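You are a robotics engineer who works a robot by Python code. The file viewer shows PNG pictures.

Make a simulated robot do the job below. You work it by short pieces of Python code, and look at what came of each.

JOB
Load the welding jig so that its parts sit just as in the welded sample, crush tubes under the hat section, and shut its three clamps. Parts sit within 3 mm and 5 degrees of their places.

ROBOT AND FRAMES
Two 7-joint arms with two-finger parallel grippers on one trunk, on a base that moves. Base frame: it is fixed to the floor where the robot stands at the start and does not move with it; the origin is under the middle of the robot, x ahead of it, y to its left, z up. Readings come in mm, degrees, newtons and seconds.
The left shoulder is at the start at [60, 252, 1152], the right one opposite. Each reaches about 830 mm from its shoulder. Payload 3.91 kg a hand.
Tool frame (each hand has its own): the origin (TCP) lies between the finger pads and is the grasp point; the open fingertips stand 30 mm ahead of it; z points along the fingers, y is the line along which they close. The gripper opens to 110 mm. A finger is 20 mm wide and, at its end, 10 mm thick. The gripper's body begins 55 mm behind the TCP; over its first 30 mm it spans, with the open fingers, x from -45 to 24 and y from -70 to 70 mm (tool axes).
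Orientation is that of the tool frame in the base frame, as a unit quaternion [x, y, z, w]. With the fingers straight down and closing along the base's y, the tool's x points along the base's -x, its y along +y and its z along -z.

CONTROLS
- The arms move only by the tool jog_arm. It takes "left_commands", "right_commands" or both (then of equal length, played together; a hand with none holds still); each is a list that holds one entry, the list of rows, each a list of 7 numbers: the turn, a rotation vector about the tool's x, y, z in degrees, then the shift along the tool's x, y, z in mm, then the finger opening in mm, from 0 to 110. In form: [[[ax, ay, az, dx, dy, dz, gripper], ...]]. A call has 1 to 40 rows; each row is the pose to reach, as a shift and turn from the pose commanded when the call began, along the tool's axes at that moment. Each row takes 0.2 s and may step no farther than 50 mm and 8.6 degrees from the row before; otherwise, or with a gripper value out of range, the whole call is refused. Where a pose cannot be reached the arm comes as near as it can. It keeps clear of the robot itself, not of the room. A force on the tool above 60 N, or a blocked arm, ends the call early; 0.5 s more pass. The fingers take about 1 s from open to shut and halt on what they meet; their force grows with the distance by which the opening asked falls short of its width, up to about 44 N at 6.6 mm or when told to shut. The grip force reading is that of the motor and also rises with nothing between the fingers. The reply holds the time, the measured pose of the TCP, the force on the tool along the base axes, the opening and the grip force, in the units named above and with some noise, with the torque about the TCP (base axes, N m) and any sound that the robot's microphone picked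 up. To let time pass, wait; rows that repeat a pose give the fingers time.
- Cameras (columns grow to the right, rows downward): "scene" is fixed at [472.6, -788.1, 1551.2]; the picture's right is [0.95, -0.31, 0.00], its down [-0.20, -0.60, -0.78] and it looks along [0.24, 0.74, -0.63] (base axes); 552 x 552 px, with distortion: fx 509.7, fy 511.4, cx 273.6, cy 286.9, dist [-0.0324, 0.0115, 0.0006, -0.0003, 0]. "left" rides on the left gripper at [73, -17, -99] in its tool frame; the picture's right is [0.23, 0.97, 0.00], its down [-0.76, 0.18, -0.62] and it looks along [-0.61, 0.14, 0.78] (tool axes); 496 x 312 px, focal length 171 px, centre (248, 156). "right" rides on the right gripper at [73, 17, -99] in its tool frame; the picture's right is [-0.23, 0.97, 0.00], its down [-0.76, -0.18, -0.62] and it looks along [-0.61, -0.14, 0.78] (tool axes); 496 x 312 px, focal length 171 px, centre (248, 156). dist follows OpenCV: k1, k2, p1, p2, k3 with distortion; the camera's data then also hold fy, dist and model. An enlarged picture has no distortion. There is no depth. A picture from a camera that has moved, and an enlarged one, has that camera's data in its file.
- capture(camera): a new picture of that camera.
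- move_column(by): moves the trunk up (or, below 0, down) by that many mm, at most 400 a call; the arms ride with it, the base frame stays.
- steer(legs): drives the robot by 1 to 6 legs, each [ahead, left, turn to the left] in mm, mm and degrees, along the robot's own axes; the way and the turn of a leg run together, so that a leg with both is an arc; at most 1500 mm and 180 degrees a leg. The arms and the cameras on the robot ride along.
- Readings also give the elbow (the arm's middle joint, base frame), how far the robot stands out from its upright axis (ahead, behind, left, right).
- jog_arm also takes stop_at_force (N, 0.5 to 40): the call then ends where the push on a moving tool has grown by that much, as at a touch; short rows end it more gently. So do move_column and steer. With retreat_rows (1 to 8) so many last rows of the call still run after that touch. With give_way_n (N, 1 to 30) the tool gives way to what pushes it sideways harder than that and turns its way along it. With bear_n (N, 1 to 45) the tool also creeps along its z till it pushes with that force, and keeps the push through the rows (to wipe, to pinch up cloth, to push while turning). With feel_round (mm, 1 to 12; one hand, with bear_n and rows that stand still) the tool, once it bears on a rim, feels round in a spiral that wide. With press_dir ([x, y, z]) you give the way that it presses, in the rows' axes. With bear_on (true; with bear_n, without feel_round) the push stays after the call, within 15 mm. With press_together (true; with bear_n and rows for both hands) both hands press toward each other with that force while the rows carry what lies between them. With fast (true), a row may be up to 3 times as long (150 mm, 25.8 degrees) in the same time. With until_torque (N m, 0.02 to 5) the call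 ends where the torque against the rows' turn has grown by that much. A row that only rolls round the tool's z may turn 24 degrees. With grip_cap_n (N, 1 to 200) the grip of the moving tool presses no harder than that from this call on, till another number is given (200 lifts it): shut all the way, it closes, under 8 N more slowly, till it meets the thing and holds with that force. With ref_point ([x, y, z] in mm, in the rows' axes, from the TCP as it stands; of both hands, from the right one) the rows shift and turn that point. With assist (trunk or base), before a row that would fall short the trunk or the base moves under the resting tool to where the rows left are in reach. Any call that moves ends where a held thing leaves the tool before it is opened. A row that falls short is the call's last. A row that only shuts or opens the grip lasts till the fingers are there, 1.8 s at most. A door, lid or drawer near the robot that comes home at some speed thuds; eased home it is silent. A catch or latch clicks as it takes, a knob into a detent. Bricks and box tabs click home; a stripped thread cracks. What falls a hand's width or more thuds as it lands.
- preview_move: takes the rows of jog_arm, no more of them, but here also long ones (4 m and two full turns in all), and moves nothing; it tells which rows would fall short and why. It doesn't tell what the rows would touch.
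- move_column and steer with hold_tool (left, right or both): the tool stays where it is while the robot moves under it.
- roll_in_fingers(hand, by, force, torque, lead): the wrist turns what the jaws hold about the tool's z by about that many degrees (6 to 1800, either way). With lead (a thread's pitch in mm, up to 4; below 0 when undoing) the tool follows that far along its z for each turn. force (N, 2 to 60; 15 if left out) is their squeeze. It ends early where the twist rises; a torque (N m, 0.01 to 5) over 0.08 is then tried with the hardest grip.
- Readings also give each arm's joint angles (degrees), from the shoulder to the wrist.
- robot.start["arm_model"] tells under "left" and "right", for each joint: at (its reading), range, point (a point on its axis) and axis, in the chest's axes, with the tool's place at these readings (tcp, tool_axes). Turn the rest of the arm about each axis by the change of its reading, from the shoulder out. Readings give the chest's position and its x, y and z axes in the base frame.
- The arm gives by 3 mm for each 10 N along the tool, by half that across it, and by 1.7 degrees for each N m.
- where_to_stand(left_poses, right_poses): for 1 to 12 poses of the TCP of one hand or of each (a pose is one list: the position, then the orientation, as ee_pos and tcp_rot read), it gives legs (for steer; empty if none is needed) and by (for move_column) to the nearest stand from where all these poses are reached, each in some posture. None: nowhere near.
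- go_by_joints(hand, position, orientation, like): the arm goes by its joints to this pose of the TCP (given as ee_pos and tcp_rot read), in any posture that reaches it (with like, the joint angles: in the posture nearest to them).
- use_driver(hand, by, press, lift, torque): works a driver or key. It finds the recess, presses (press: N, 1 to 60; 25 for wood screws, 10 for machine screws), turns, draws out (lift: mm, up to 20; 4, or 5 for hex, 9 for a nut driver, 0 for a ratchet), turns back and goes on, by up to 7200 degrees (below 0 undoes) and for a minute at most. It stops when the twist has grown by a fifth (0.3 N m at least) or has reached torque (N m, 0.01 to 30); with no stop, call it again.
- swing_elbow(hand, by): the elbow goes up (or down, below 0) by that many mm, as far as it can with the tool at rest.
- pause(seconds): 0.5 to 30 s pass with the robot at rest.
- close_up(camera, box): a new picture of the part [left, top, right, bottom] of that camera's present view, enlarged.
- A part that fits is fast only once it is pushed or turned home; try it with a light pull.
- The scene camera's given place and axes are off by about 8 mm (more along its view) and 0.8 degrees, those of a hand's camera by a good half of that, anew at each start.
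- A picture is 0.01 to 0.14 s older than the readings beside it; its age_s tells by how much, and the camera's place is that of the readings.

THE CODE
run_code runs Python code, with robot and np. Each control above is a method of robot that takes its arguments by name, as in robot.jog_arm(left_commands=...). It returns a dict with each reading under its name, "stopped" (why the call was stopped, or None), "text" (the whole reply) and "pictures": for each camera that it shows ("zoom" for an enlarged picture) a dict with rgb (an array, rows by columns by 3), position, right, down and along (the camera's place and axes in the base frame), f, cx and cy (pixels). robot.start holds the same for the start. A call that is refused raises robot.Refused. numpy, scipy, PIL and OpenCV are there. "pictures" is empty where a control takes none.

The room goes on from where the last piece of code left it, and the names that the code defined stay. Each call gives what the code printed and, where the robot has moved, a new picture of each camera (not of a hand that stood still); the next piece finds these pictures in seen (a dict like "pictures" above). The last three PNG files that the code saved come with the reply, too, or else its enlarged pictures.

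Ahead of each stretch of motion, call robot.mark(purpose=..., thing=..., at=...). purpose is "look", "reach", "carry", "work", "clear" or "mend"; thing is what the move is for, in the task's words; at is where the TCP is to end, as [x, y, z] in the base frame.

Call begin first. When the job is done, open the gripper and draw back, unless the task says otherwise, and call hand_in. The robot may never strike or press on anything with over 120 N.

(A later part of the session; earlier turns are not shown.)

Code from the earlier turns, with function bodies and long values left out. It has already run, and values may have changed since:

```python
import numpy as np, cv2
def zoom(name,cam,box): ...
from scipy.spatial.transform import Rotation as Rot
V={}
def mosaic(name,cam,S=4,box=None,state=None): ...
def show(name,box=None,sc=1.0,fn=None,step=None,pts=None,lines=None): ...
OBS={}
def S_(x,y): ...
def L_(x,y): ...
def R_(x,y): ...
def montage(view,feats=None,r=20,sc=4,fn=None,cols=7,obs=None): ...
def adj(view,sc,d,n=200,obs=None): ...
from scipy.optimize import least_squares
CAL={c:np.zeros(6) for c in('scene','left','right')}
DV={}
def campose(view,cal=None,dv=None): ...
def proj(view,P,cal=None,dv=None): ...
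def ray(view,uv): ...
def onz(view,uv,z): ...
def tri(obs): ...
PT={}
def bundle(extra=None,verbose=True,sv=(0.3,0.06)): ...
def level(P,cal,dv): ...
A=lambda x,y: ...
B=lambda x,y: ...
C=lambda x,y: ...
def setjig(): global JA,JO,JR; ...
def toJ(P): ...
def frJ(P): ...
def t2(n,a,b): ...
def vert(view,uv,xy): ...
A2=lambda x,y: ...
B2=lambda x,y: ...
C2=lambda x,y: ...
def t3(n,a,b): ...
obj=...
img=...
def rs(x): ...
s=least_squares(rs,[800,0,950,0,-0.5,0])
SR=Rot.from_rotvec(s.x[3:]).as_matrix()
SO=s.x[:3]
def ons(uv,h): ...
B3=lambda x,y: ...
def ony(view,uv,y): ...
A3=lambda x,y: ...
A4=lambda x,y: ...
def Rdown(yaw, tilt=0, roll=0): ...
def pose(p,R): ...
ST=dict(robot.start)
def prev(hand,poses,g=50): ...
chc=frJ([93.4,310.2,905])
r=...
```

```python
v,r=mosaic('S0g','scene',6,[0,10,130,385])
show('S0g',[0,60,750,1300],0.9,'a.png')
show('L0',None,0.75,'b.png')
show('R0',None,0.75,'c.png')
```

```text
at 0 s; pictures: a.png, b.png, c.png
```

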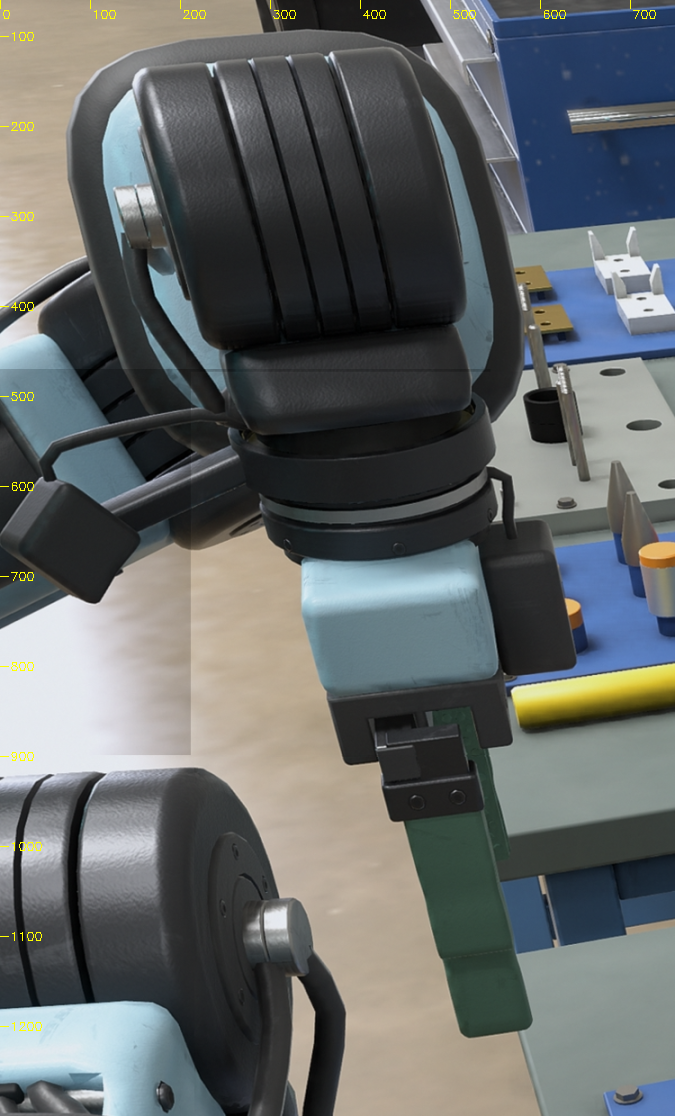

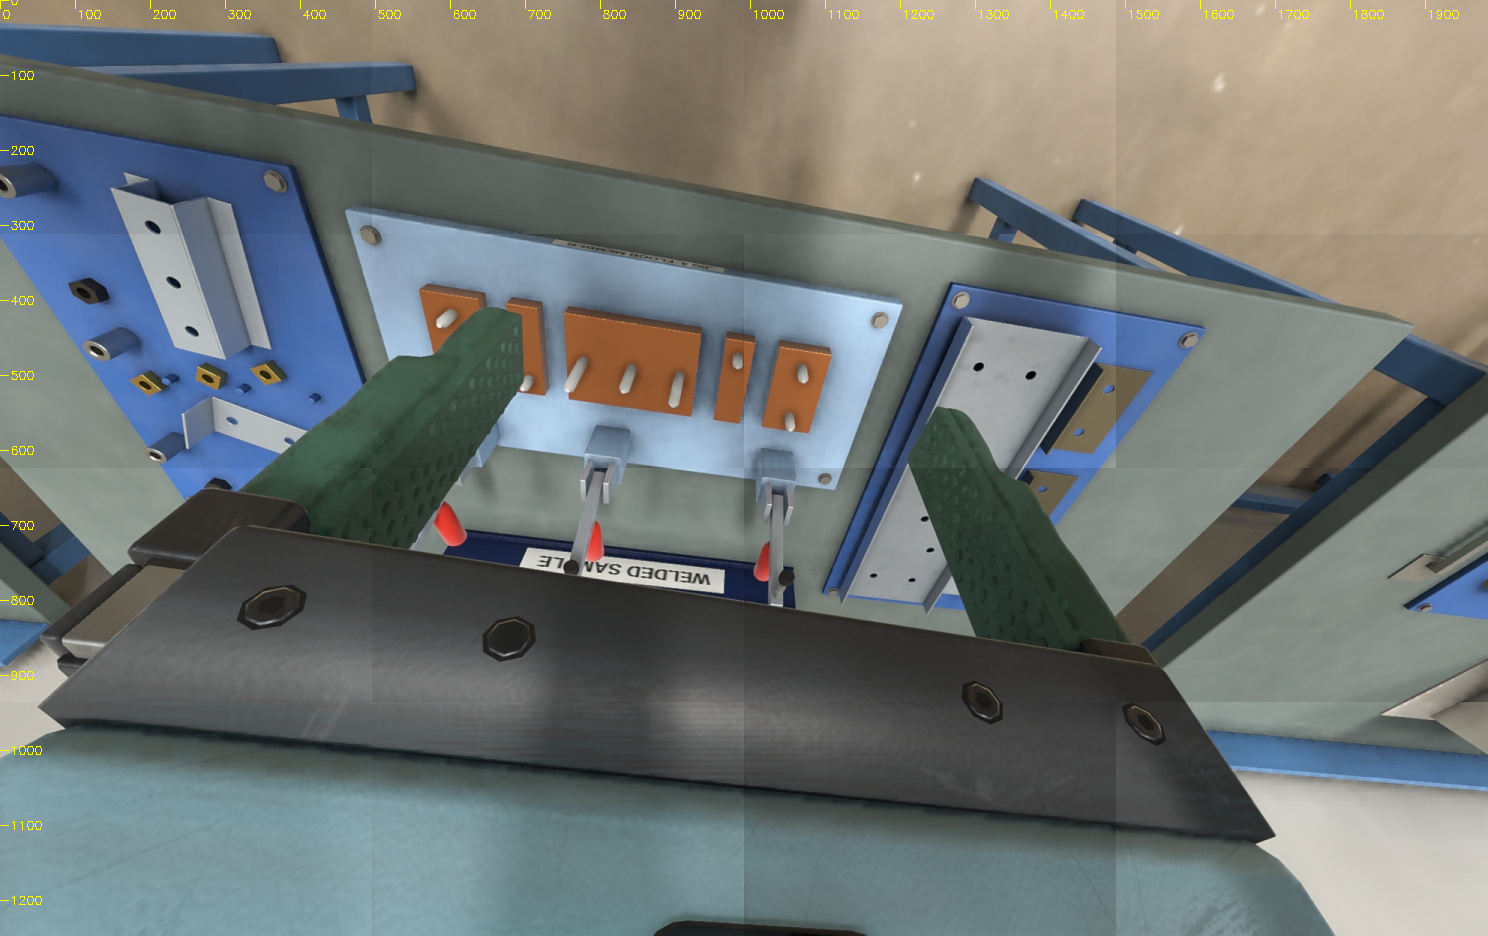

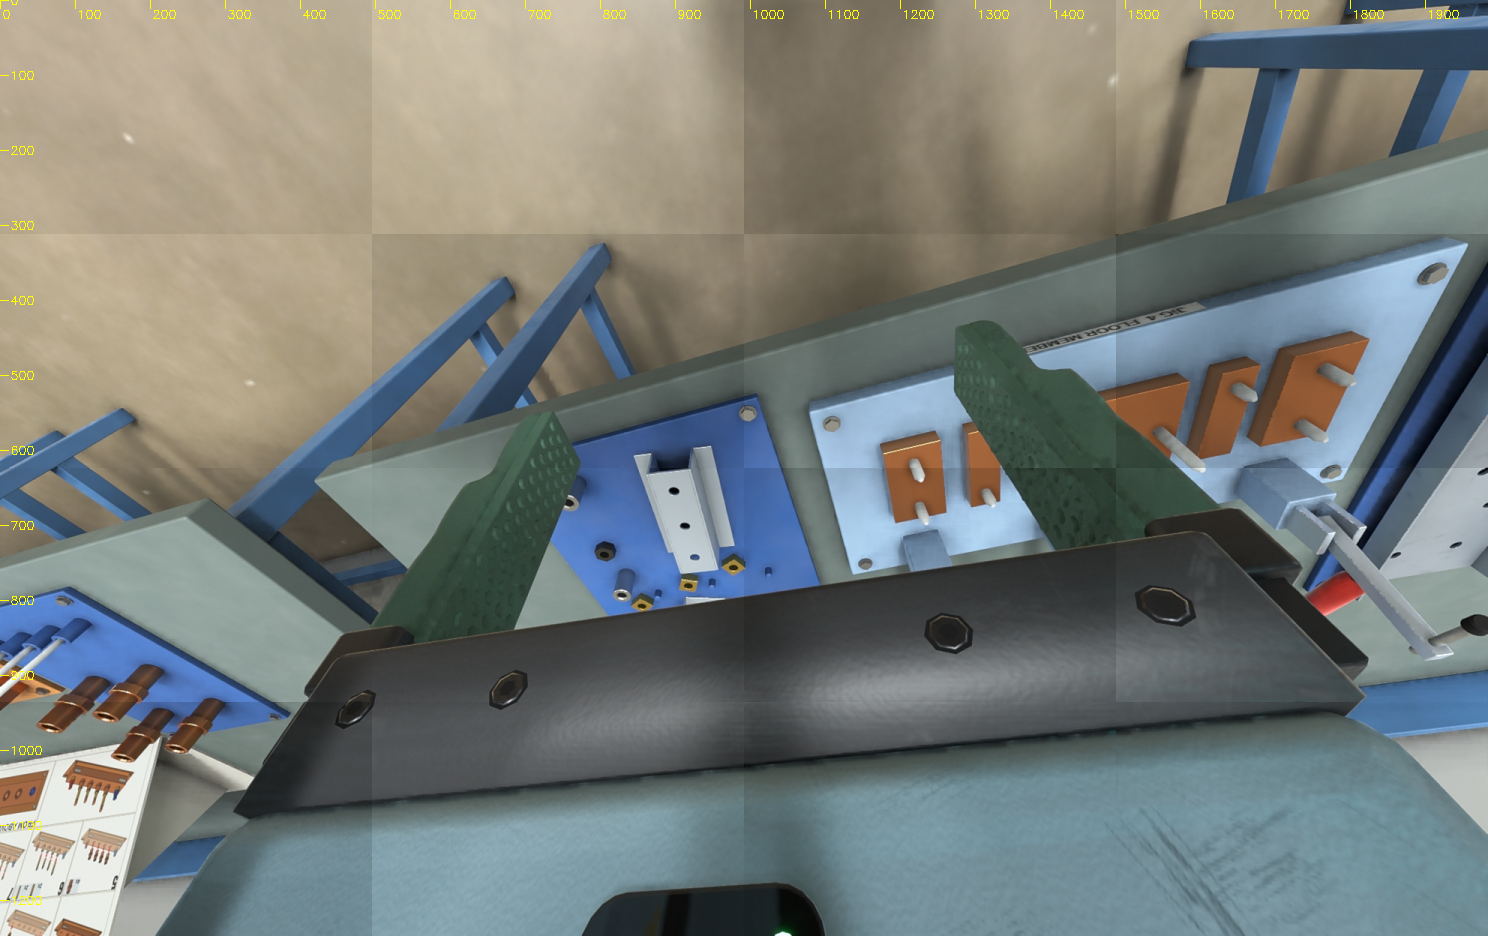

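```python
V['L0']['tcp']=(np.array(ST['left_ee_pos']),Rot.from_quat(ST['left_tcp_rot']))
V['R0']['tcp']=(np.array(ST['right_ee_pos']),Rot.from_quat(ST['right_tcp_rot']))
for w in('L0','R0'):
    p,R=V[w]['tcp']; print(R.inv().apply(V[w]['pos']-p), np.round((R.inv().as_matrix()@V[w]['R']).T,4).tolist())
D=lambda x,y:[x/.75,y/.75]
TOB={'L0':dict(s1=D(272,607),s2=D(509,639),s3=D(982,701),s4=D(1144,723),c1=D(38,707),c4=D(1276,836),fm1=D(521,314),fm2=D(523,378),fp1=D(939,407),fp2=D(908,460)),
     'R0':dict(s1=D(355,709),s2=D(508,690),s3=D(949,634),s4=D(1165,605),c1=D(233,812),c4=D(1366,695),fm1=D(554,412),fm2=D(580,463),fp1=D(955,326),fp2=D(954,390))}
montage('L0',obs=TOB['L0'],r=50,sc=3,cols=5,fn='a.png');montage('R0',obs=TOB['R0'],r=50,sc=3,cols=5,fn='b.png')
show('S0g',[300,600,680,1240],2,'c.png')
```

```text
[  73.4  -17.1 -100.4] [[0.2279, 0.9737, 0.0009], [-0.7603, 0.1785, -0.6245], [-0.6083, 0.1417, 0.7809]]
[ 73.8  16.2 -99.5] [[-0.2273, 0.9738, 0.0017], [-0.762, -0.1768, -0.6229], [-0.6063, -0.1429, 0.7823]]
at 0 s; pictures: a.png, b.png, c.png
```

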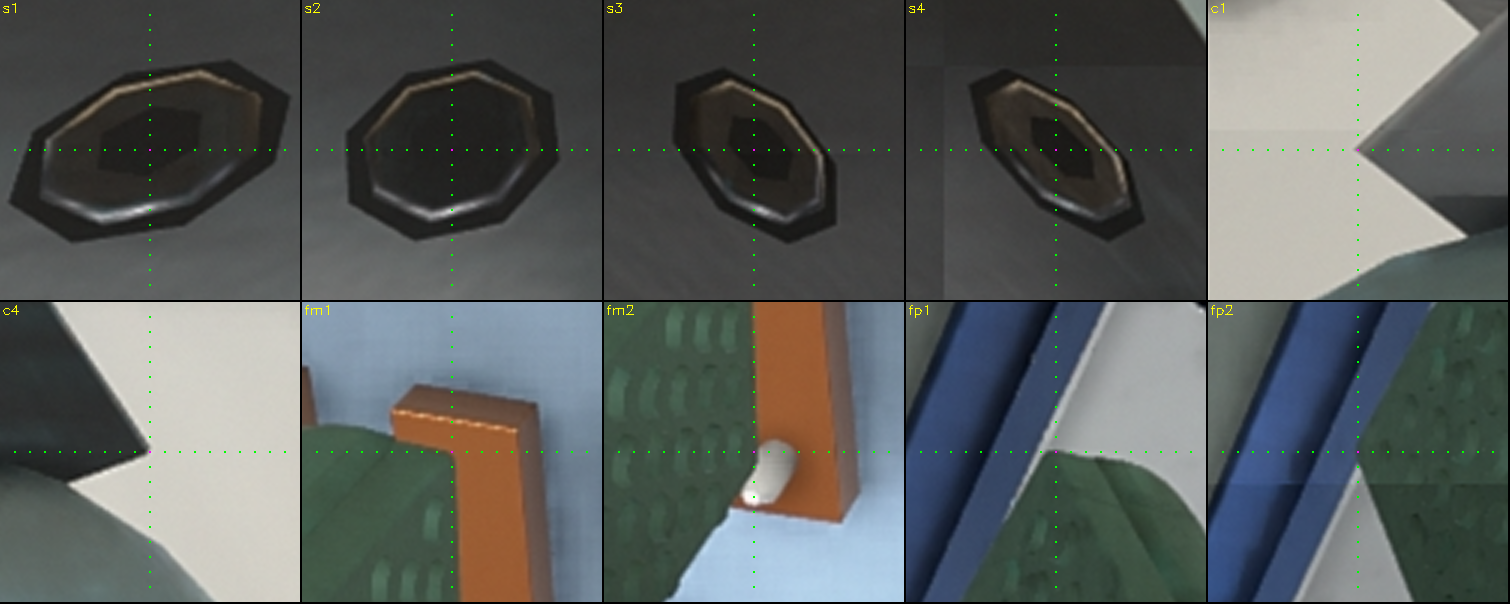

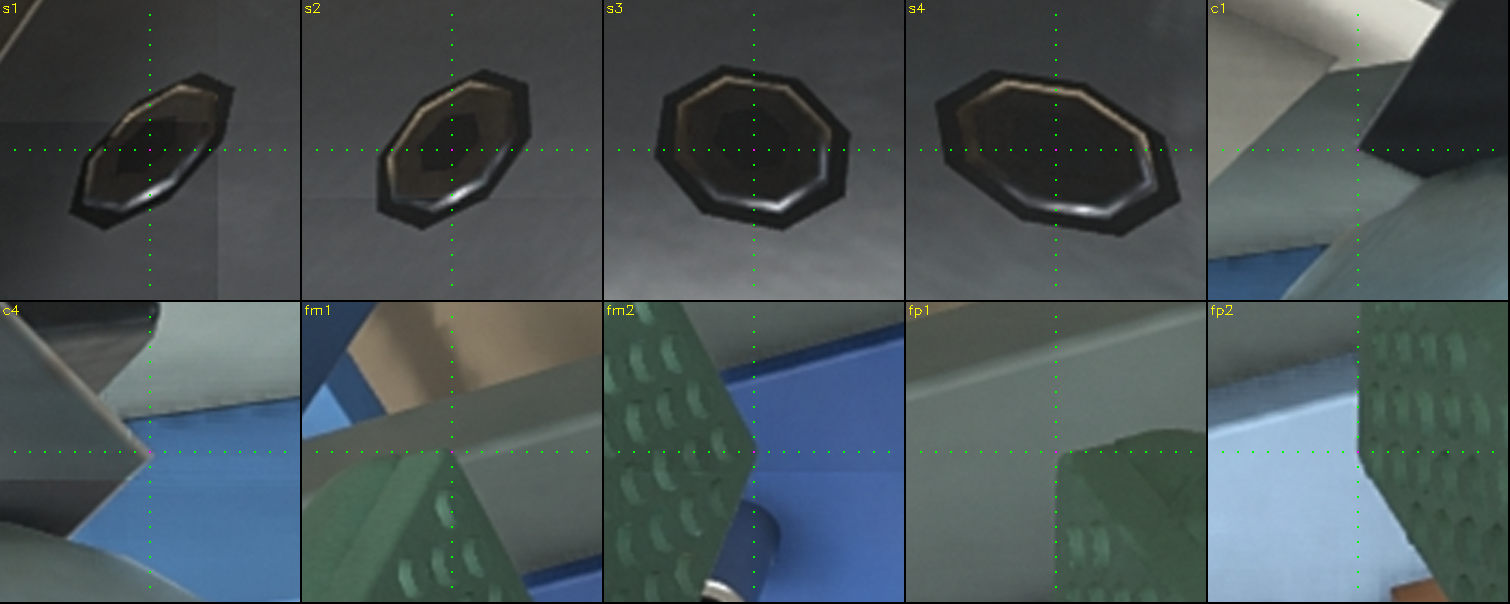

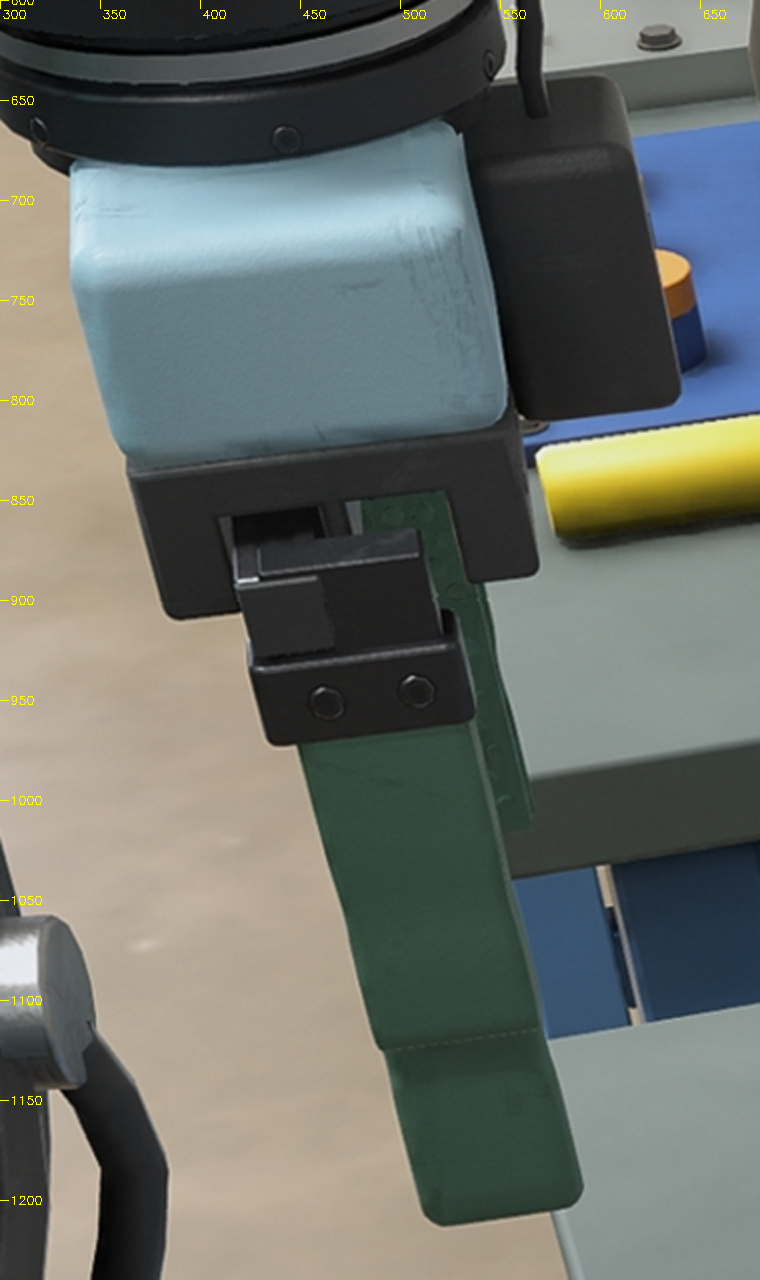

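```python
for i in range(3):
    for c in('left','right'):
        r=robot.capture(camera=c); p=r['pictures'][c]; print(c,p['position'],np.round(p['right'],4).tolist(),np.round(p['along'],4).tolist())
print(r.keys(),r['text'])
print(repr(robot.start['left_ee_pos']),repr(list(robot.start['left_tcp_rot'])),list(robot.start['right_tcp_rot']))
print([a for a in dir(robot) if not a.startswith('_')])
```

```text
left [ 355.7   42.8 1273.6] [-0.2279, 0.9737, -0.0004] [0.6067, 0.1417, -0.7821]
right [ 291.5 -214.9 1205.5] [0.2273, 0.9738, -0.0017] [0.6063, -0.1429, -0.7823]
left [ 355.7   42.8 1273.6] [-0.2279, 0.9737, -0.0004] [0.6067, 0.1417, -0.7821]
right [ 291.5 -214.9 1205.5] [0.2273, 0.9738, -0.0017] [0.6063, -0.1429, -0.7823]
left [ 355.7   42.8 1273.6] [-0.2279, 0.9737, -0.0004] [0.6067, 0.1417, -0.7821]
right [ 291.5 -214.9 1205.5] [0.2273, 0.9738, -0.0017] [0.6063, -0.1429, -0.7823]
dict_keys(['stopped', 'text', 'taken', 'pictures']) taken
[428.9, 59.9, 1173.1] [0.0, 1.0, 0.0, -0.001] [0.0, 1.0, 0.0, 0.0]
['Refused', 'start']
at 0 s; pictures: none, as the robot has not moved
```

```python
adj('L0',3,dict(s1=(156.5,146.4),s2=(453.2,147.9),s3=(755.4,152.5),s4=(1056,152.2),c1=(1355,150),c4=(152,453),fm1=(455,453),fm2=(757,465),fp1=(1047,449),fp2=(1355,458)),n=300,obs=TOB['L0'])
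adj('R0',3,dict(s1=(154,149),s2=(453.6,147.5),s3=(752,143.6),s4=(1055.4,150.2),c1=(1357,149),c4=(156,456),fm1=(450,448),fm2=(759,452),fp1=(1057,454),fp2=(1356,457)),n=300,obs=TOB['R0'])
def mount(s):
    a=np.radians(13.15); e=np.arcsin(0.6232)
    rad=np.array([np.cos(a),s*np.sin(a),0]); al=-rad*np.sin(e)+[0,0,np.cos(e)]; ri=np.array([-s*np.sin(a),np.cos(a),0])
    return 75*rad+[0,0,-99.3],np.array([ri,np.cross(al,ri),al]).T
MNT={'left':mount(-1),'right':mount(1)}
print(MNT['left'][0],np.round(MNT['left'][1].T,4).tolist())
def camtool(cam,cal=None):
    c=(cal or CAL)[cam]; p,R=MNT[cam]
    return p+R@c[:3],R@Rot.from_rotvec(np.radians(c[3:6])).as_matrix()
def projT(cam,P,cal=None,S=4):
    p,R=camtool(cam,cal); q=(np.asarray(P,float)-p)@R
    return np.stack([248*S+171*S*q[...,0]/q[...,2],156*S+171*S*q[...,1]/q[...,2]],-1)
def rayT(cam,uv,S=4):
    p,R=camtool(cam); d=R@np.array([(uv[0]/S-248)/171,(uv[1]/S-156)/171,1]); return p,d/np.linalg.norm(d)
def onT(cam,uv,ax,val,S=4):
    p,d=rayT(cam,uv,S); return p+d*(val-p[ax])/d[ax]
TP=np.array([24,48,28,-60,24,56,-75,0,0.])
def toolpts(t):
    return dict(s1=[t[0],-t[1],t[3]],s2=[t[0],-t[2],t[3]],s3=[t[0],t[2],t[3]],s4=[t[0],t[1],t[3]],c1=[t[4],-t[5],t[6]],c4=[t[4],t[5],t[6]],
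      fm1=[10+t[7],-55,30+t[8]],fm2=[-10-t[7],-55,30+t[8]],fp1=[10+t[7],55,30+t[8]],fp2=[-10-t[7],55,30+t[8]])
def bundle(extra=None,verbose=True,sv=(0.4,0.06),pts=True):
    global TP
    feats=sorted({k for o in OBS.values() for k in o if sum(k in q for q in OBS.values())>=2})
    hv=[w for w in OBS if V[w]['cam']!='scene']
    x0=np.concatenate([CAL[c] for c in CAL]+[DV.get(w,np.zeros(6)) for w in hv]+[tri([(w,OBS[w][k]) for w in OBS if k in OBS[w]]) for k in feats]+[TP])
    idx={k:i for i,k in enumerate(feats)}
    pre={w:([idx[k] for k in OBS[w] if k in idx],np.array([OBS[w][k] for k in OBS[w] if k in idx])) for w in OBS}
    def unpack(x):
        cal={c:x[6*i:6*i+6] for i,c in enumerate(CAL)}; dv={w:x[18+6*i:24+6*i] for i,w in enumerate(hv)}
        return cal,dv,x[18+6*len(hv):-9].reshape(-1,3),x[-9:]
    def res(x):
        cal,dv,P,t=unpack(x); r=[]
        for w in OBS:
            if len(pre[w][0]): r.append(((proj(w,P[pre[w][0]],cal,dv)-pre[w][1])/0.6).ravel())
        r.append(cal['scene']/[6,6,10,.6,.6,.6])
        for c in('left','right'): r.append(cal[c]/[3,3,4,.35,.35,.35])
        for w in hv: r.append(dv[w]/([sv[0]]*3+[sv[1]]*3))
        tp=toolpts(t)
        for w,c in(('L0','left'),('R0','right')):
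            ks=list(TOB[w]); e=projT(c,[tp[k] for k in ks],cal)-[TOB[w][k] for k in ks]
            r.append((e/np.array([{'s':.7,'c':1.5,'f':1.5}[k[0]] for k in ks])[:,None]).ravel())
        r.append([(t[7]+.2)/.5,(t[8]+.2)/.3,(t[4]-24)/.5])
        if extra: r.append(np.array(extra({k:P[i] for k,i in idx.items()},cal,dv)))
        return np.concatenate(r)
    s=least_squares(res,x0,loss='soft_l1',f_scale=2)
    cal,dv,P,TP=unpack(s.x); CAL.update(cal); DV.update(dv); PT.update({k:P[i] for k,i in idx.items()})
    cov=np.linalg.inv(s.jac.T@s.jac); sd=np.sqrt(np.diag(cov)); sdc,_,sdP,_=unpack(sd)
    if verbose:
        print('cost',s.cost,'n',len(s.fun)-len(x0),'TP',TP)
        for c in CAL: print(c,np.round(CAL[c],2).tolist(),'sd',np.round(sdc[c],2).tolist())
        for w in hv: print(w,np.round(DV[w],2).tolist())
        for k in feats:
            bad={w:np.round(proj(w,PT[k])-OBS[w][k],1).tolist() for w in OBS if k in OBS[w] and np.abs(proj(w,PT[k])-OBS[w][k]).max()>1.2}
            if pts or bad: print(k,PT[k],'sd',sdP[idx[k]],bad)
bundle(level)
setjig();print(JO,JA)
tp=toolpts(TP)
for w,c in(('L0','left'),('R0','right')): print({k:np.round(projT(c,tp[k])-TOB[w][k],1).tolist() for k in TOB[w]})
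print('finger outline',[onT('left',D(*p),0,10) for p in[(493,308),(478,313),(440,350),(420,356),(397,356),(340,408),(240,490),(205,489),(130,550)]])
def sT(x,y,yt):
    p,d=ray('S0g',[x/.9,60+y/.9]); P,R=V['L0']['tcp']; p=R.inv().apply(p-P); d=R.inv().apply(d); return p+d*(yt-p[1])/d[1]
print('blue',sT(302,600,-56),sT(483,585,-56),sT(329,693,-56),'black',sT(343,763,-56),sT(511,745,-56),'box',sT(576,665,-20),sT(553,550,-20),'ring',sT(262,520,0),sT(497,500,0),'cam',sT(0,545,-30),sT(95,602,-30))
```

```text
[ 73.  -17.1 -99.3] [[0.2275, 0.9738, 0.0], [-0.7616, 0.1779, -0.6232], [-0.6069, 0.1418, 0.7821]]
cost 19.611196040748762 n 117 TP [ 23.5  44.8  24.6 -63.3  23.1  53.8 -73.3  -0.4  -0.3]
scene [10.61, -3.67, -12.79, -0.24, 0.09, -0.04] sd [1.73, 1.54, 2.51, 0.08, 0.09, 0.1]
left [3.48, -2.56, 8.81, -0.26, -0.12, -0.54] sd [0.16, 0.37, 0.37, 0.13, 0.06, 0.04]
right [-2.36, -2.65, 4.86, 0.19, 0.14, -0.04] sd [0.18, 0.38, 0.37, 0.13, 0.07, 0.05]
L0 [0.03, -0.22, 0.01, 0.01, 0.0, 0.01]
R0 [0.06, 0.17, -0.01, 0.0, 0.02, 0.04]
C1 [510.6 336.2 866. ] sd [1.  1.6 1.4] {}
C7 [737.1 353.6 865.7] sd [1.6 1.7 1.5] {}
C9 [791.3 356.5 865.6] sd [1.8 1.7 1.6] {}
H1 [ 545.7 -334.5  884.8] sd [1.  0.9 1.3] {}
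H2 [ 585.8 -337.5  884.8] sd [1.1 0.9 1.3] {}
H3 [ 625.9 -340.5  884.8] sd [1.2 0.9 1.3] {}
Jfl [666.5 202.8 867.1] sd [1.5 1.1 1.3] {}
Jfr [ 694.6 -188.5  867.1] sd [1.4 0.7 1.3] {}
Jnl [496.1 190.5 867.1] sd [0.9 1.  1.3] {}
Jnr [ 524.2 -200.5  867.1] sd [0.9 0.6 1.3] {}
P1 [546.2 138.6 898.9] sd [1.  0.8 1.2] {}
P2 [594.2 142.1 898.9] sd [1.1 0.8 1.2] {}
P3 [549.1  84.6 893.8] sd [1.  0.7 1.2] {}
P4 [577.5  40.5 924.9] sd [1.  0.6 1.1] {}
P5 [580.5   0.  915. ] sd [1.  0.6 1.2] {}
P6 [583.2 -40.  925. ] sd [1.  0.5 1.1] {}
P7 [611.7 -84.3 893.8] sd [1.1 0.5 1.2] {}
P8 [ 566.4 -142.   898.9] sd [1.  0.5 1.2] {}
P9 [ 614.5 -138.7  898.9] sd [1.1 0.5 1.2] {}
Q1 [ 671.5 -315.8  863.6] sd [1.3 0.9 1.4] {}
Q2 [ 688.  -367.5  863.6] sd [1.4 1.  1.4] {}
Q3 [ 709.1 -425.2  863.7] sd [1.5 1.2 1.4] {}
T2 [ 665.8 -427.   882.2] sd [1.4 1.2 1.3] {}
T3 [ 778.3 -431.   882. ] sd [1.7 1.2 1.4] {}
TLnl [453.1 453.3 859.3] sd [1.  1.9 1.3] {}
TLnr [467.6 250.1 859.3] sd [0.9 1.2 1.3] {}
TRnl [ 504.4 -263.6  859.4] sd [0.9 0.7 1.3] {}
X1 [ 624.9 -432.6  863.8] sd [1.3 1.2 1.4] {}
[580.4   0.1   0. ] 4.123679875542552
{'s1': [-0.1, 0.1], 's2': [0.1, -0.6], 's3': [-0.0, 0.3], 's4': [0.0, 0.2], 'c1': [0.3, 0.4], 'c4': [0.3, -0.6], 'fm1': [-0.1, 0.7], 'fm2': [0.3, 1.5], 'fp1': [-0.6, 0.2], 'fp2': [-1.1, -1.9]}
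{'s1': [-0.0, 0.5], 's2': [0.2, 0.1], 's3': [0.2, 0.2], 's4': [-0.3, -0.6], 'c1': [-0.9, -0.5], 'c4': [-0.1, 0.3], 'fm1': [0.0, -0.6], 'fm2': [0.9, -0.1], 'fp1': [0.8, -0.3], 'fp2': [0.9, 0.1]}
finger outline [array([ 10. , -61.5,  29.2]), array([ 10. , -63.3,  25. ]), array([ 10. , -63.2,   5.7]), array([ 10. , -65.3,   2. ]), array([ 10. , -68.7,   0.4]), array([ 10. , -68.3, -18.4]), array([ 10. , -68.8, -39.2]), array([ 10. , -72.4, -40. ]), array([ 10. , -72.3, -50.8])]
blue [  22.  -56. -103.] [ -25.4  -56.  -101.7] [ 21.5 -56.  -76.4] black [ 22.8 -56.  -55.9] [-23.1 -56.  -55.1] box [-45.3 -20.  -62.1] [-45.6 -20.  -96.7] ring [  31.9    0.  -107. ] [ -32.9    0.  -105.8] cam [  95.9  -30.  -117.4] [ 77.2 -30.  -99.4]
at 0 s; pictures: none, as the robot has not moved
```

```python
LP=[pose([640,375,897],Rdown(JA)),pose([526,-4,907],Rdown(JA+90)),pose([500,-4,1040],Rdown(JA+90)),pose([536,395,888],Rdown(JA)),pose([656,405,888],Rdown(JA+180)),pose([772,453,900],Rdown(JA)),pose([772,453,1000],Rdown(JA)),pose([572,113,910],Rdown(JA)),pose([588,-113,910],Rdown(JA))]
RP=[pose([835,-413,887],Rdown(22)),pose([835,-323,887],Rdown(0)),pose([830,-286,887],Rdown(0)),pose([835,-413,960],Rdown(22)),pose([541,-425,895],Rdown(0)),pose([546,138,912],Rdown(JA+90)),pose([594,142,912],Rdown(JA+90)),pose([594,142,1000],Rdown(JA+90)),pose([566,-142,912],Rdown(JA)),pose([580,0,920],Rdown(JA+90))]
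print(robot.where_to_stand(left_poses=LP)['text'])
print(robot.where_to_stand(right_poses=RP)['text'])
print(robot.where_to_stand(left_poses=LP,right_poses=RP))
print('table edge',[onz('L0',D(*p),849) for p in[(0,55),(700,185),(1410,322)]],onz('R0',D(315,482),849))
```

```text
legs: [[225.0, 0.0, 0.0]]
by: 0.0
legs: [[375.0, 0.0, 0.0]]
by: 100.0
{'stopped': None, 'text': 'legs: [[300.0, 0.0, 0.0]]\nby: 100.0', 'legs': [[300.0, 0.0, 0.0]], 'by': 100.0, 'pictures': {}}
table edge [array([ 469.4, -417.3,  849. ]), array([437. ,  29.9, 849. ]), array([397.6, 627. , 849. ])] [ 491.7 -656.1  849. ]
at 0 s; pictures: scene
```

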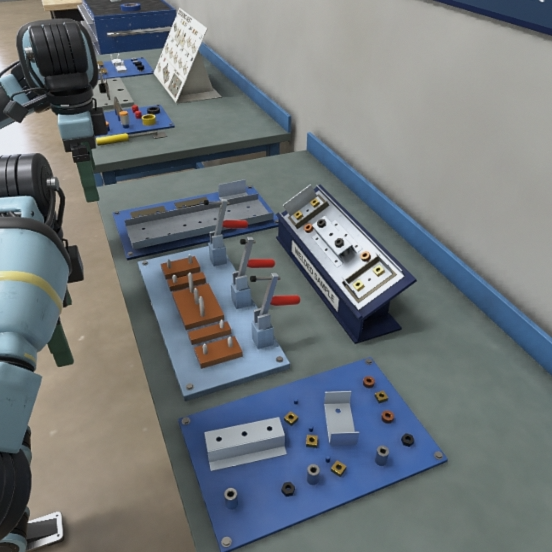

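```python
AM=robot.start['arm_model']
def fk(hand,q,chest):
    m=AM[hand]; R=np.eye(3); t=np.zeros(3); pts=[]
    for i in range(7):
        a=np.array(m['axis'][i]); a/=np.linalg.norm(a); p=np.array(m['point'][i]); pts.append(R@p+t)
        th=np.radians(q[i]-m['at'][i]); K=np.array([[0,-a[2],a[1]],[a[2],0,-a[0]],[-a[1],a[0],0]]); Ri=np.eye(3)+np.sin(th)*K+(1-np.cos(th))*K@K
        t=R@(p-Ri@p)+t; R=R@Ri
    cp,cR=chest
    return cp+cR@(R@np.array(m['tcp'])+t), cR@R@np.array(m['tool_axes']).T, [cp+cR@p for p in pts]
def chest(st=None,dx=0,dz=0,dy=0):
    st=st or ST
    return np.array(st['chest position'])+[dx,dy,dz],np.array(st['chest axes']).T
def ik(hand,p,R,q0,ch,w=0.02):
    rg=np.array(AM[hand]['range']); Rm=R.as_matrix(); q0=np.clip(q0,rg[:,0]+.1,rg[:,1]-.1)
    def r(q):
        a,b,_=fk(hand,q,ch); E=Rm.T@b
        return np.concatenate([a-p,5*np.degrees(Rot.from_matrix(E).as_rotvec()),w*(q-q0),0.05*np.maximum(0,15-np.minimum(q-rg[:,0],rg[:,1]-q))])
    s=least_squares(r,q0,bounds=(rg[:,0],rg[:,1]),max_nfev=100)
    return s.x,np.linalg.norm(s.fun[:6]),fk(hand,s.x,ch)[2][3]
for dx,dz in((200,0),(230,0),(230,60)):
    print('dx',dx,dz)
    for hand,PP in(('left',LP),('right',RP+[pose([546,138,912],Rdown(JA-90)),pose([594,142,912],Rdown(JA-90)),pose([580,0,920],Rdown(JA-90)),pose([590,-140,920],Rdown(JA-90)),pose([590,-140,920],Rdown(JA+90))])):
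        for P in PP:
            q,e,el=ik(hand,np.array(P[:3]),Rot.from_quat(P[3:]),np.array(ST[hand+'_joint angles']),chest(dx=dx,dz=dz)); print(hand,P[:3],np.round(q),round(e,1),np.round(el))
zoom('body','scene',[0,352,200,552]);
```

```text
dx 200 0
left [640.0, 375.0, 897.0] [ 104.   71.  -88.  113.  -97.   83. -134.] 0.0 [ 394.  557. 1126.]
left [526.0, -4.0, 907.0] [  97.   13.  -84.  120. -105.  100.   19.] 0.0 [ 575.  297. 1049.]
left [500.0, -4.0, 1040.0] [128.  12. -85. 123. -76.  89.  25.] 0.0 [ 584.  293. 1225.]
left [536.0, 395.0, 888.0] [ 105.   88.  -94.  131. -100.   79. -132.] 0.0 [ 300.  583. 1142.]
left [656.0, 405.0, 888.0] [ 169.  -23. -147.  144. -128.   30. -172.] 348.6 [ 459.  107. 1378.]
left [772.0, 453.0, 900.0] [ 106.   56.  -86.   72.  -94.   85. -160.] 0.0 [ 470.  510. 1119.]
left [772.0, 453.0, 1000.0] [ 115.   56.  -83.   73.  -92.   97. -159.] 0.0 [ 471.  511. 1155.]
left [572.0, 113.0, 910.0] [ 103.   35.  -87.  126. -100.   92.  -86.] 0.0 [ 543.  420. 1093.]
left [588.0, -113.0, 910.0] [108.  -5. -91.  91. -98.  90. -81.] 0.0 [ 587.  196. 1107.]
right [835.0, -413.0, 887.0] [103.  40. -78.  52.  80. -87. -11.] 0.0 [ 528. -444. 1098.]
right [835.0, -323.0, 887.0] [102.  35. -78.  60.  78. -88.  24.] 0.0 [ 543. -421. 1092.]
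right [830.0, -286.0, 887.0] [102.  33. -78.  64.  78. -89.  29.] 0.0 [ 548. -411. 1089.]
right [835.0, -413.0, 960.0] [109.  41. -77.  54.  81. -95. -10.] 0.0 [ 529. -450. 1129.]
right [541.0, -425.0, 895.0] [ 91.  91. -79. 128.  82. -79.  38.] 0.0 [ 285. -586. 1147.]
right [546.0, 138.0, 912.0] [105.  -9. -89.  93.  79. -93.   7.] 0.0 [ 578. -169. 1091.]
right [594.0, 142.0, 912.0] [105. -10. -89.  83.  80. -92.  -2.] 0.0 [ 579. -166. 1097.]
right [594.0, 142.0, 1000.0] [113. -10. -81.  83.  87. -99.  -1.] 0.0 [ 582. -163. 1143.]
right [566.0, -142.0, 912.0] [  93.   40.  -76.  129.   76. -100.   82.] 0.0 [ 517. -443. 1055.]
right [580.0, 0.0, 920.0] [103.  15. -85. 112.  79. -96.   2.] 0.0 [ 583. -308. 1083.]
right [546.0, 138.0, 912.0] [  80.  -14.  -68.   90.   52. -115.  172.] 17.5 [ 524. -145.  977.]
right [594.0, 142.0, 912.0] [  88.  -13.  -71.   83.   59. -109.  172.] 0.0 [ 548. -151. 1016.]
right [580.0, 0.0, 920.0] [  83.   10.  -65.  111.   64. -115.  172.] 11.3 [ 548. -284.  984.]
right [590.0, -140.0, 920.0] [  91.   38.  -71.  125.   76. -104.  168.] 0.0 [ 520. -433. 1044.]
right [590.0, -140.0, 920.0] [ 99.  39. -80. 125.  79. -97. -11.] 0.0 [ 527. -441. 1079.]
dx 230 0
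left [640.0, 375.0, 897.0] [ 104.   75.  -89.  119.  -97.   83. -132.] 0.0 [ 402.  566. 1130.]
left [526.0, -4.0, 907.0] [  96.   12.  -85.  124. -105.  101.   25.] 0.0 [ 605.  290. 1046.]
left [500.0, -4.0, 1040.0] [130.  11. -86. 127. -74.  87.  31.] 0.0 [ 611.  284. 1240.]
left [536.0, 395.0, 888.0] [ 105.   93.  -96.  137. -102.   78. -131.] 0.0 [ 303.  586. 1146.]
left [656.0, 405.0, 888.0] [ 167.  -23. -147.  144. -128.   30. -172.] 337.4 [ 495.  107. 1372.]
left [772.0, 453.0, 900.0] [ 105.   61.  -86.   81.  -94.   85. -156.] 0.0 [ 475.  529. 1121.]
left [772.0, 453.0, 1000.0] [ 114.   61.  -82.   82.  -92.   97. -156.] 0.0 [ 476.  530. 1152.]
left [572.0, 113.0, 910.0] [ 102.   36.  -87.  132. -101.   93.  -81.] 0.0 [ 571.  421. 1088.]
left [588.0, -113.0, 910.0] [107.  -5. -91.  96. -98.  90. -75.] 0.0 [ 616.  194. 1104.]
right [835.0, -413.0, 887.0] [100.  47. -76.  65.  80. -88.  -5.] 0.0 [ 533. -475. 1094.]
right [835.0, -323.0, 887.0] [100.  41. -77.  72.  78. -89.  29.] 0.0 [ 553. -448. 1087.]
right [830.0, -286.0, 887.0] [100.  39. -77.  75.  78. -90.  35.] 0.0 [ 561. -437. 1084.]
right [835.0, -413.0, 960.0] [107.  48. -74.  67.  81. -96.  -4.] 0.0 [ 535. -479. 1123.]
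right [541.0, -425.0, 895.0] [ 92.  96. -82. 133.  81. -77.  38.] 0.0 [ 288. -586. 1157.]
right [546.0, 138.0, 912.0] [104. -10. -90.  97.  79. -94.  13.] 0.0 [ 607. -164. 1089.]
right [594.0, 142.0, 912.0] [105. -10. -89.  89.  80. -93.   4.] 0.0 [ 608. -166. 1094.]
right [594.0, 142.0, 1000.0] [ 113.  -11.  -81.   89.   87. -100.    5.] 0.0 [ 612. -162. 1141.]
right [566.0, -142.0, 912.0] [  93.   40.  -77.  135.   76. -101.   87.] 0.0 [ 544. -446. 1053.]
right [580.0, 0.0, 920.0] [102.  14. -85. 117.  79. -97.   7.] 0.0 [ 612. -305. 1079.]
right [546.0, 138.0, 912.0] [  77.  -14.  -69.   93.   50. -115.  172.] 34.8 [ 543. -143.  963.]
right [594.0, 142.0, 912.0] [  81.  -15.  -67.   88.   52. -115.  172.] 5.7 [ 558. -141.  985.]
right [580.0, 0.0, 920.0] [  80.   11.  -65.  115.   63. -115.  172.] 29.0 [ 569. -289.  970.]
right [590.0, -140.0, 920.0] [  86.   37.  -67.  131.   75. -108.  172.] 0.0 [ 541. -433. 1024.]
right [590.0, -140.0, 920.0] [ 98.  40. -80. 131.  79. -97.  -6.] 0.0 [ 553. -445. 1076.]
dx 230 60
left [640.0, 375.0, 897.0] [  99.   73.  -94.  116. -103.   75. -131.] 0.0 [ 410.  561. 1174.]
left [526.0, -4.0, 907.0] [  86.   13.  -87.  121. -117.  101.   19.] 0.0 [ 579.  296. 1049.]
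left [500.0, -4.0, 1040.0] [113.  10. -84. 129. -89.  96.  33.] 0.0 [ 623.  277. 1199.]
left [536.0, 395.0, 888.0] [  98.   89. -101.  132. -110.   69. -129.] 0.0 [ 322.  584. 1195.]
left [656.0, 405.0, 888.0] [ 157.  -23. -147.  144. -125.   40. -172.] 340.1 [ 530.  107. 1394.]
left [772.0, 453.0, 900.0] [ 100.   59.  -88.   78.  -95.   77. -157.] 0.0 [ 480.  522. 1161.]
left [772.0, 453.0, 1000.0] [ 109.   62.  -84.   82.  -93.   90. -156.] 0.0 [ 473.  531. 1194.]
left [572.0, 113.0, 910.0] [  97.   36.  -93.  128. -111.   89.  -82.] 0.0 [ 563.  421. 1117.]
left [588.0, -113.0, 910.0] [ 101.   -5.  -96.   93. -105.   86.  -77.] 0.0 [ 608.  194. 1127.]
right [835.0, -413.0, 887.0] [ 95.  44. -78.  60.  79. -81.  -7.] 0.0 [ 535. -465. 1130.]
right [835.0, -323.0, 887.0] [ 95.  39. -79.  68.  76. -83.  28.] 0.0 [ 553. -439. 1123.]
right [830.0, -286.0, 887.0] [ 95.  37. -79.  71.  75. -83.  33.] 0.0 [ 559. -428. 1120.]
right [835.0, -413.0, 960.0] [101.  47. -76.  65.  80. -89.  -5.] 0.0 [ 533. -476. 1159.]
right [541.0, -425.0, 895.0] [ 85.  92. -86. 129.  73. -69.  40.] 0.0 [ 306. -586. 1204.]
right [546.0, 138.0, 912.0] [ 99. -10. -96.  94.  74. -89.  11.] 0.0 [ 599. -166. 1118.]
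right [594.0, 142.0, 912.0] [100. -10. -94.  86.  75. -87.   3.] 0.0 [ 601. -166. 1123.]
right [594.0, 142.0, 1000.0] [107. -10. -86.  89.  82. -95.   4.] 0.0 [ 610. -166. 1168.]
right [566.0, -142.0, 912.0] [ 86.  41. -82. 132.  66. -96.  84.] 0.0 [ 528. -448. 1082.]
right [580.0, 0.0, 920.0] [ 98.  15. -92. 114.  72. -91.   6.] 0.0 [ 605. -308. 1114.]
right [546.0, 138.0, 912.0] [  68.  -13.  -71.   94.   41. -115.  172.] 6.8 [ 514. -148.  986.]
right [594.0, 142.0, 912.0] [  78.  -12.  -74.   86.   50. -108.  172.] 0.0 [ 551. -154. 1027.]
right [580.0, 0.0, 920.0] [  72.   10.  -67.  114.   53. -115.  172.] 3.8 [ 541. -285.  993.]
right [590.0, -140.0, 920.0] [  77.   38.  -69.  128.   64. -104.  167.] 0.0 [ 517. -433. 1046.]
right [590.0, -140.0, 920.0] [ 95.  40. -88. 128.  71. -90.  -7.] 0.0 [ 547. -446. 1118.]
at 0 s; pictures: body.png
```

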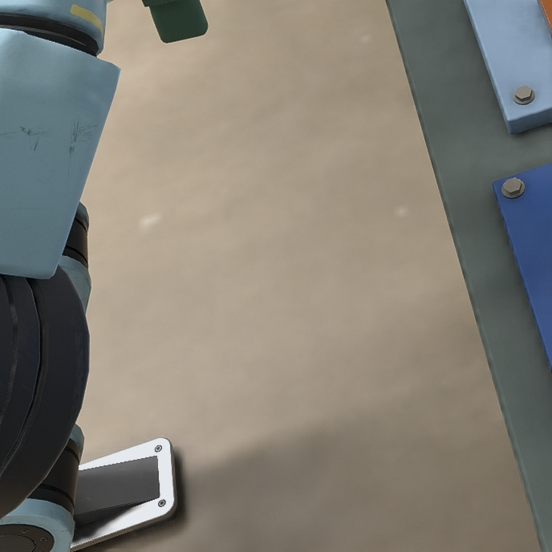

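```python
LOG=[]
def upd(r):
    global ST
    ST={**ST,**{k:v for k,v in r.items() if k!='pictures'}}; LOG.append({k:v for k,v in r.items() if k!='pictures'}); return r
def tcp_from_pic(cam,p):
    R=np.array([p['right'],p['down'],p['along']]).T; u,_,w=np.linalg.svd(R); R=u@w
    Rt=R@MNT[cam][1].T
    return np.array(p['position'])-Rt@MNT[cam][0],Rot.from_matrix(Rt)
def angs(R):
    a=(R*Rot.from_quat([0,1,0,0]).inv()).as_euler('ZXY',degrees=True); return np.array([a[0],a[2],-a[1]])
print(angs(Rdown(20,-10,3)))
robot.mark(purpose='reach',thing='base channel',at=[649,60,1173])
r=upd(robot.steer(legs=[[220,0,0]])); print(r['text'])
for c in('left','right'):
    p=robot.capture(camera=c)['pictures'][c]; P,R=tcp_from_pic(c,p); print(c,P,np.round(angs(R),2).tolist(),np.round(angs(Rot.from_quat(r[c+'_tcp_rot'])),2).tolist())
```

```text
[ 20. -10.   3.]
time_s: 2.3
left_ee_pos: [648.2, 60.1, 1173.6]
left_tcp_rot: [-0.001, 1.0, 0.0, -0.001]
left_contact_force: [0.2, 0.0, -0.5]
left_ft_torque: [-0.03, -0.01, -0.02]
left_opening: 110.1
left_finger_force: 0.0
left_joint angles: [129.5, 19.6, -70.1, 97.9, -72.1, 111.8, -95.9]
left_elbow: [591.0, 337.2, 1240.1]
right_ee_pos: [586.3, -229.9, 1106.2]
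right_tcp_rot: [-0.001, 1.0, 0.0, 0.0]
right_contact_force: [-1.3, -0.8, 0.8]
right_ft_torque: [0.0, -0.03, 0.02]
right_opening: 109.9
right_finger_force: 0.0
right_joint angles: [112.4, 51.2, -57.0, 127.4, 108.4, -115.2, 79.8]
right_elbow: [511.2, -493.0, 1155.3]
trunk travel left (down, up): [-414.0, 100.0]
robot x, y, heading: [220.5, 1.6, 0.1]
stands out: [477.0, 285.0, 406.0, 571.0]
chest position: [261.8, -0.8, 1160.1]
chest axes: [[0.904, 0.0016, -0.4275], [-0.0017, 1.0, 0.0], [0.4275, 0.0007, 0.904]]
left [ 646.8   59.8 1173.8] [0.18, 0.0, -0.02] [0.11, 0.11, -0.0]
right [ 584.2 -230.6 1104.8] [0.19, -0.02, -0.05] [0.11, 0.0, -0.0]
at 2 s; pictures: scene, right, left
```

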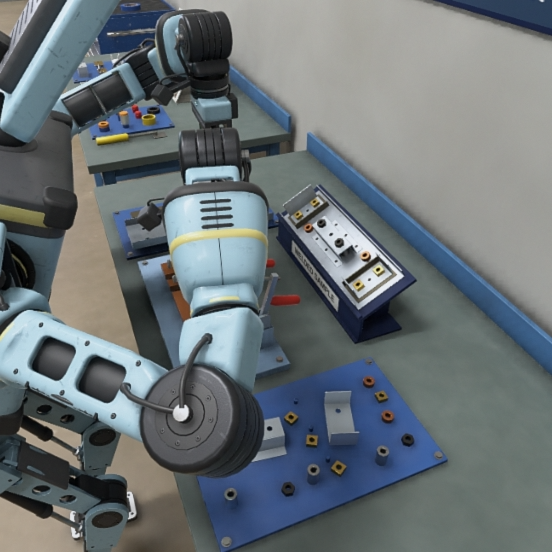

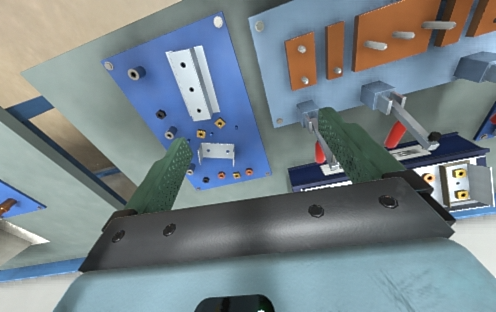

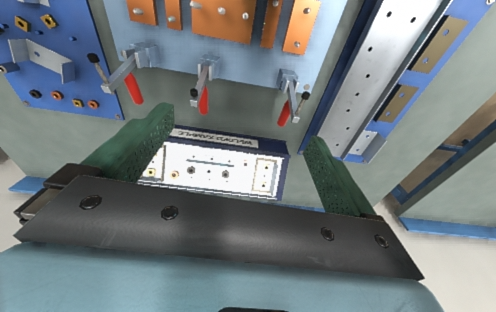

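```python
def snap(name,cam,S=4,box=None):
    if box is None and cam!='scene': box=[0,0,496,234]
    v,r=mosaic(name,cam,S,box)
    if cam!='scene':
        v['tcp']=(np.array(ST[cam+'_ee_pos']),Rot.from_quat(ST[cam+'_tcp_rot'])); v['tcpc']=tcp_from_pic(cam,r['pictures']['zoom']); v['st']=dict(ST)
    return v
def seed(view,keys=None,pts=None):
    pts=pts or PT; o=OBS.setdefault(view,{}); v=V[view]
    for k in (keys or pts):
        if k in o: continue
        uv=proj(view,pts[k]); p,R=campose(view)
        if (pts[k]-p)@R[:,2]>0 and 10<uv[0]<v['rgb'].shape[1]-10 and 10<uv[1]<v['rgb'].shape[0]-10 and v['rgb'][int(uv[1]),int(uv[0])].sum()>0: o[k]=list(uv)
snap('L1','left');snap('R1','right')
for w in('L1','R1'): print(V[w]['tcpc'][0], seen[V[w]['cam']]['position'],V[w]['pos'])
for h in('left','right'): print(fk(h,ST[h+'_joint angles'],chest())[0],fk(h,robot.start[h+'_joint angles'],chest(robot.start))[0])
# more scene features
new={'Q4':(A2(1167,180),863.6),'X2':(A2(1337,453),863.7),'G1':(A2(1088,86),864.5),'G2':(A2(1207,305),864.5),'U1':(A2(892,277),856.5),
 'C4':(A(626,423),865.8),'C5':(A(755,396),865.8),'C6':(A(881,370),865.8),'D1a':(A(247,339),857),'D1b':(A(398,309),857),'D2a':(A(621,260),857),'D2b':(A(764,232),857),
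 'TRfl':(S_(807,582),859.3),'TRnr':(S_(378,1126),859.3),'TRfr':(S_(1020,865),859.3),'TLfl':(A(1175,94),859.3)}
for k,(uv,z) in new.items(): OBS['S0'][k]=uv; PT[k]=onz('S0',uv,z)
PT['T1']=onz('S0',OBS['S0']['T1'],882.1); PT['C2']=onz('L0',OBS['L0']['C2'],865.8)
OBS['L0'].update(C8=B(203,977),C6=B(367,797),D1a=B(956,382),D1b=B(860,520),D2a=B(743,701),U2=B2(681,838)); PT['C8']=onz('L0',OBS['L0']['C8'],865.8); PT['U2']=onz('L0',OBS['L0']['U2'],856.5)
seed('L1');seed('R1')
montage('L1',r=20,sc=5,fn='a.png');montage('R1',r=20,sc=5,fn='b.png');montage('S0',list(new),r=25,sc=4,fn='c.png')
```

```text
[ 646.8   59.8 1173.8] [ 573.8   42.5 1273.1] [ 573.8   42.5 1273.1]
[ 584.2 -230.6 1104.8] [ 511.1 -213.9 1204.1] [ 511.1 -213.9 1204.1]
[ 647.4   59.5 1173.3] [ 428.    59.3 1173.3]
[ 585.4 -231.3 1105.4] [ 365.4 -231.4 1105.4]
at 2 s; pictures: a.png, b.png, c.png
```

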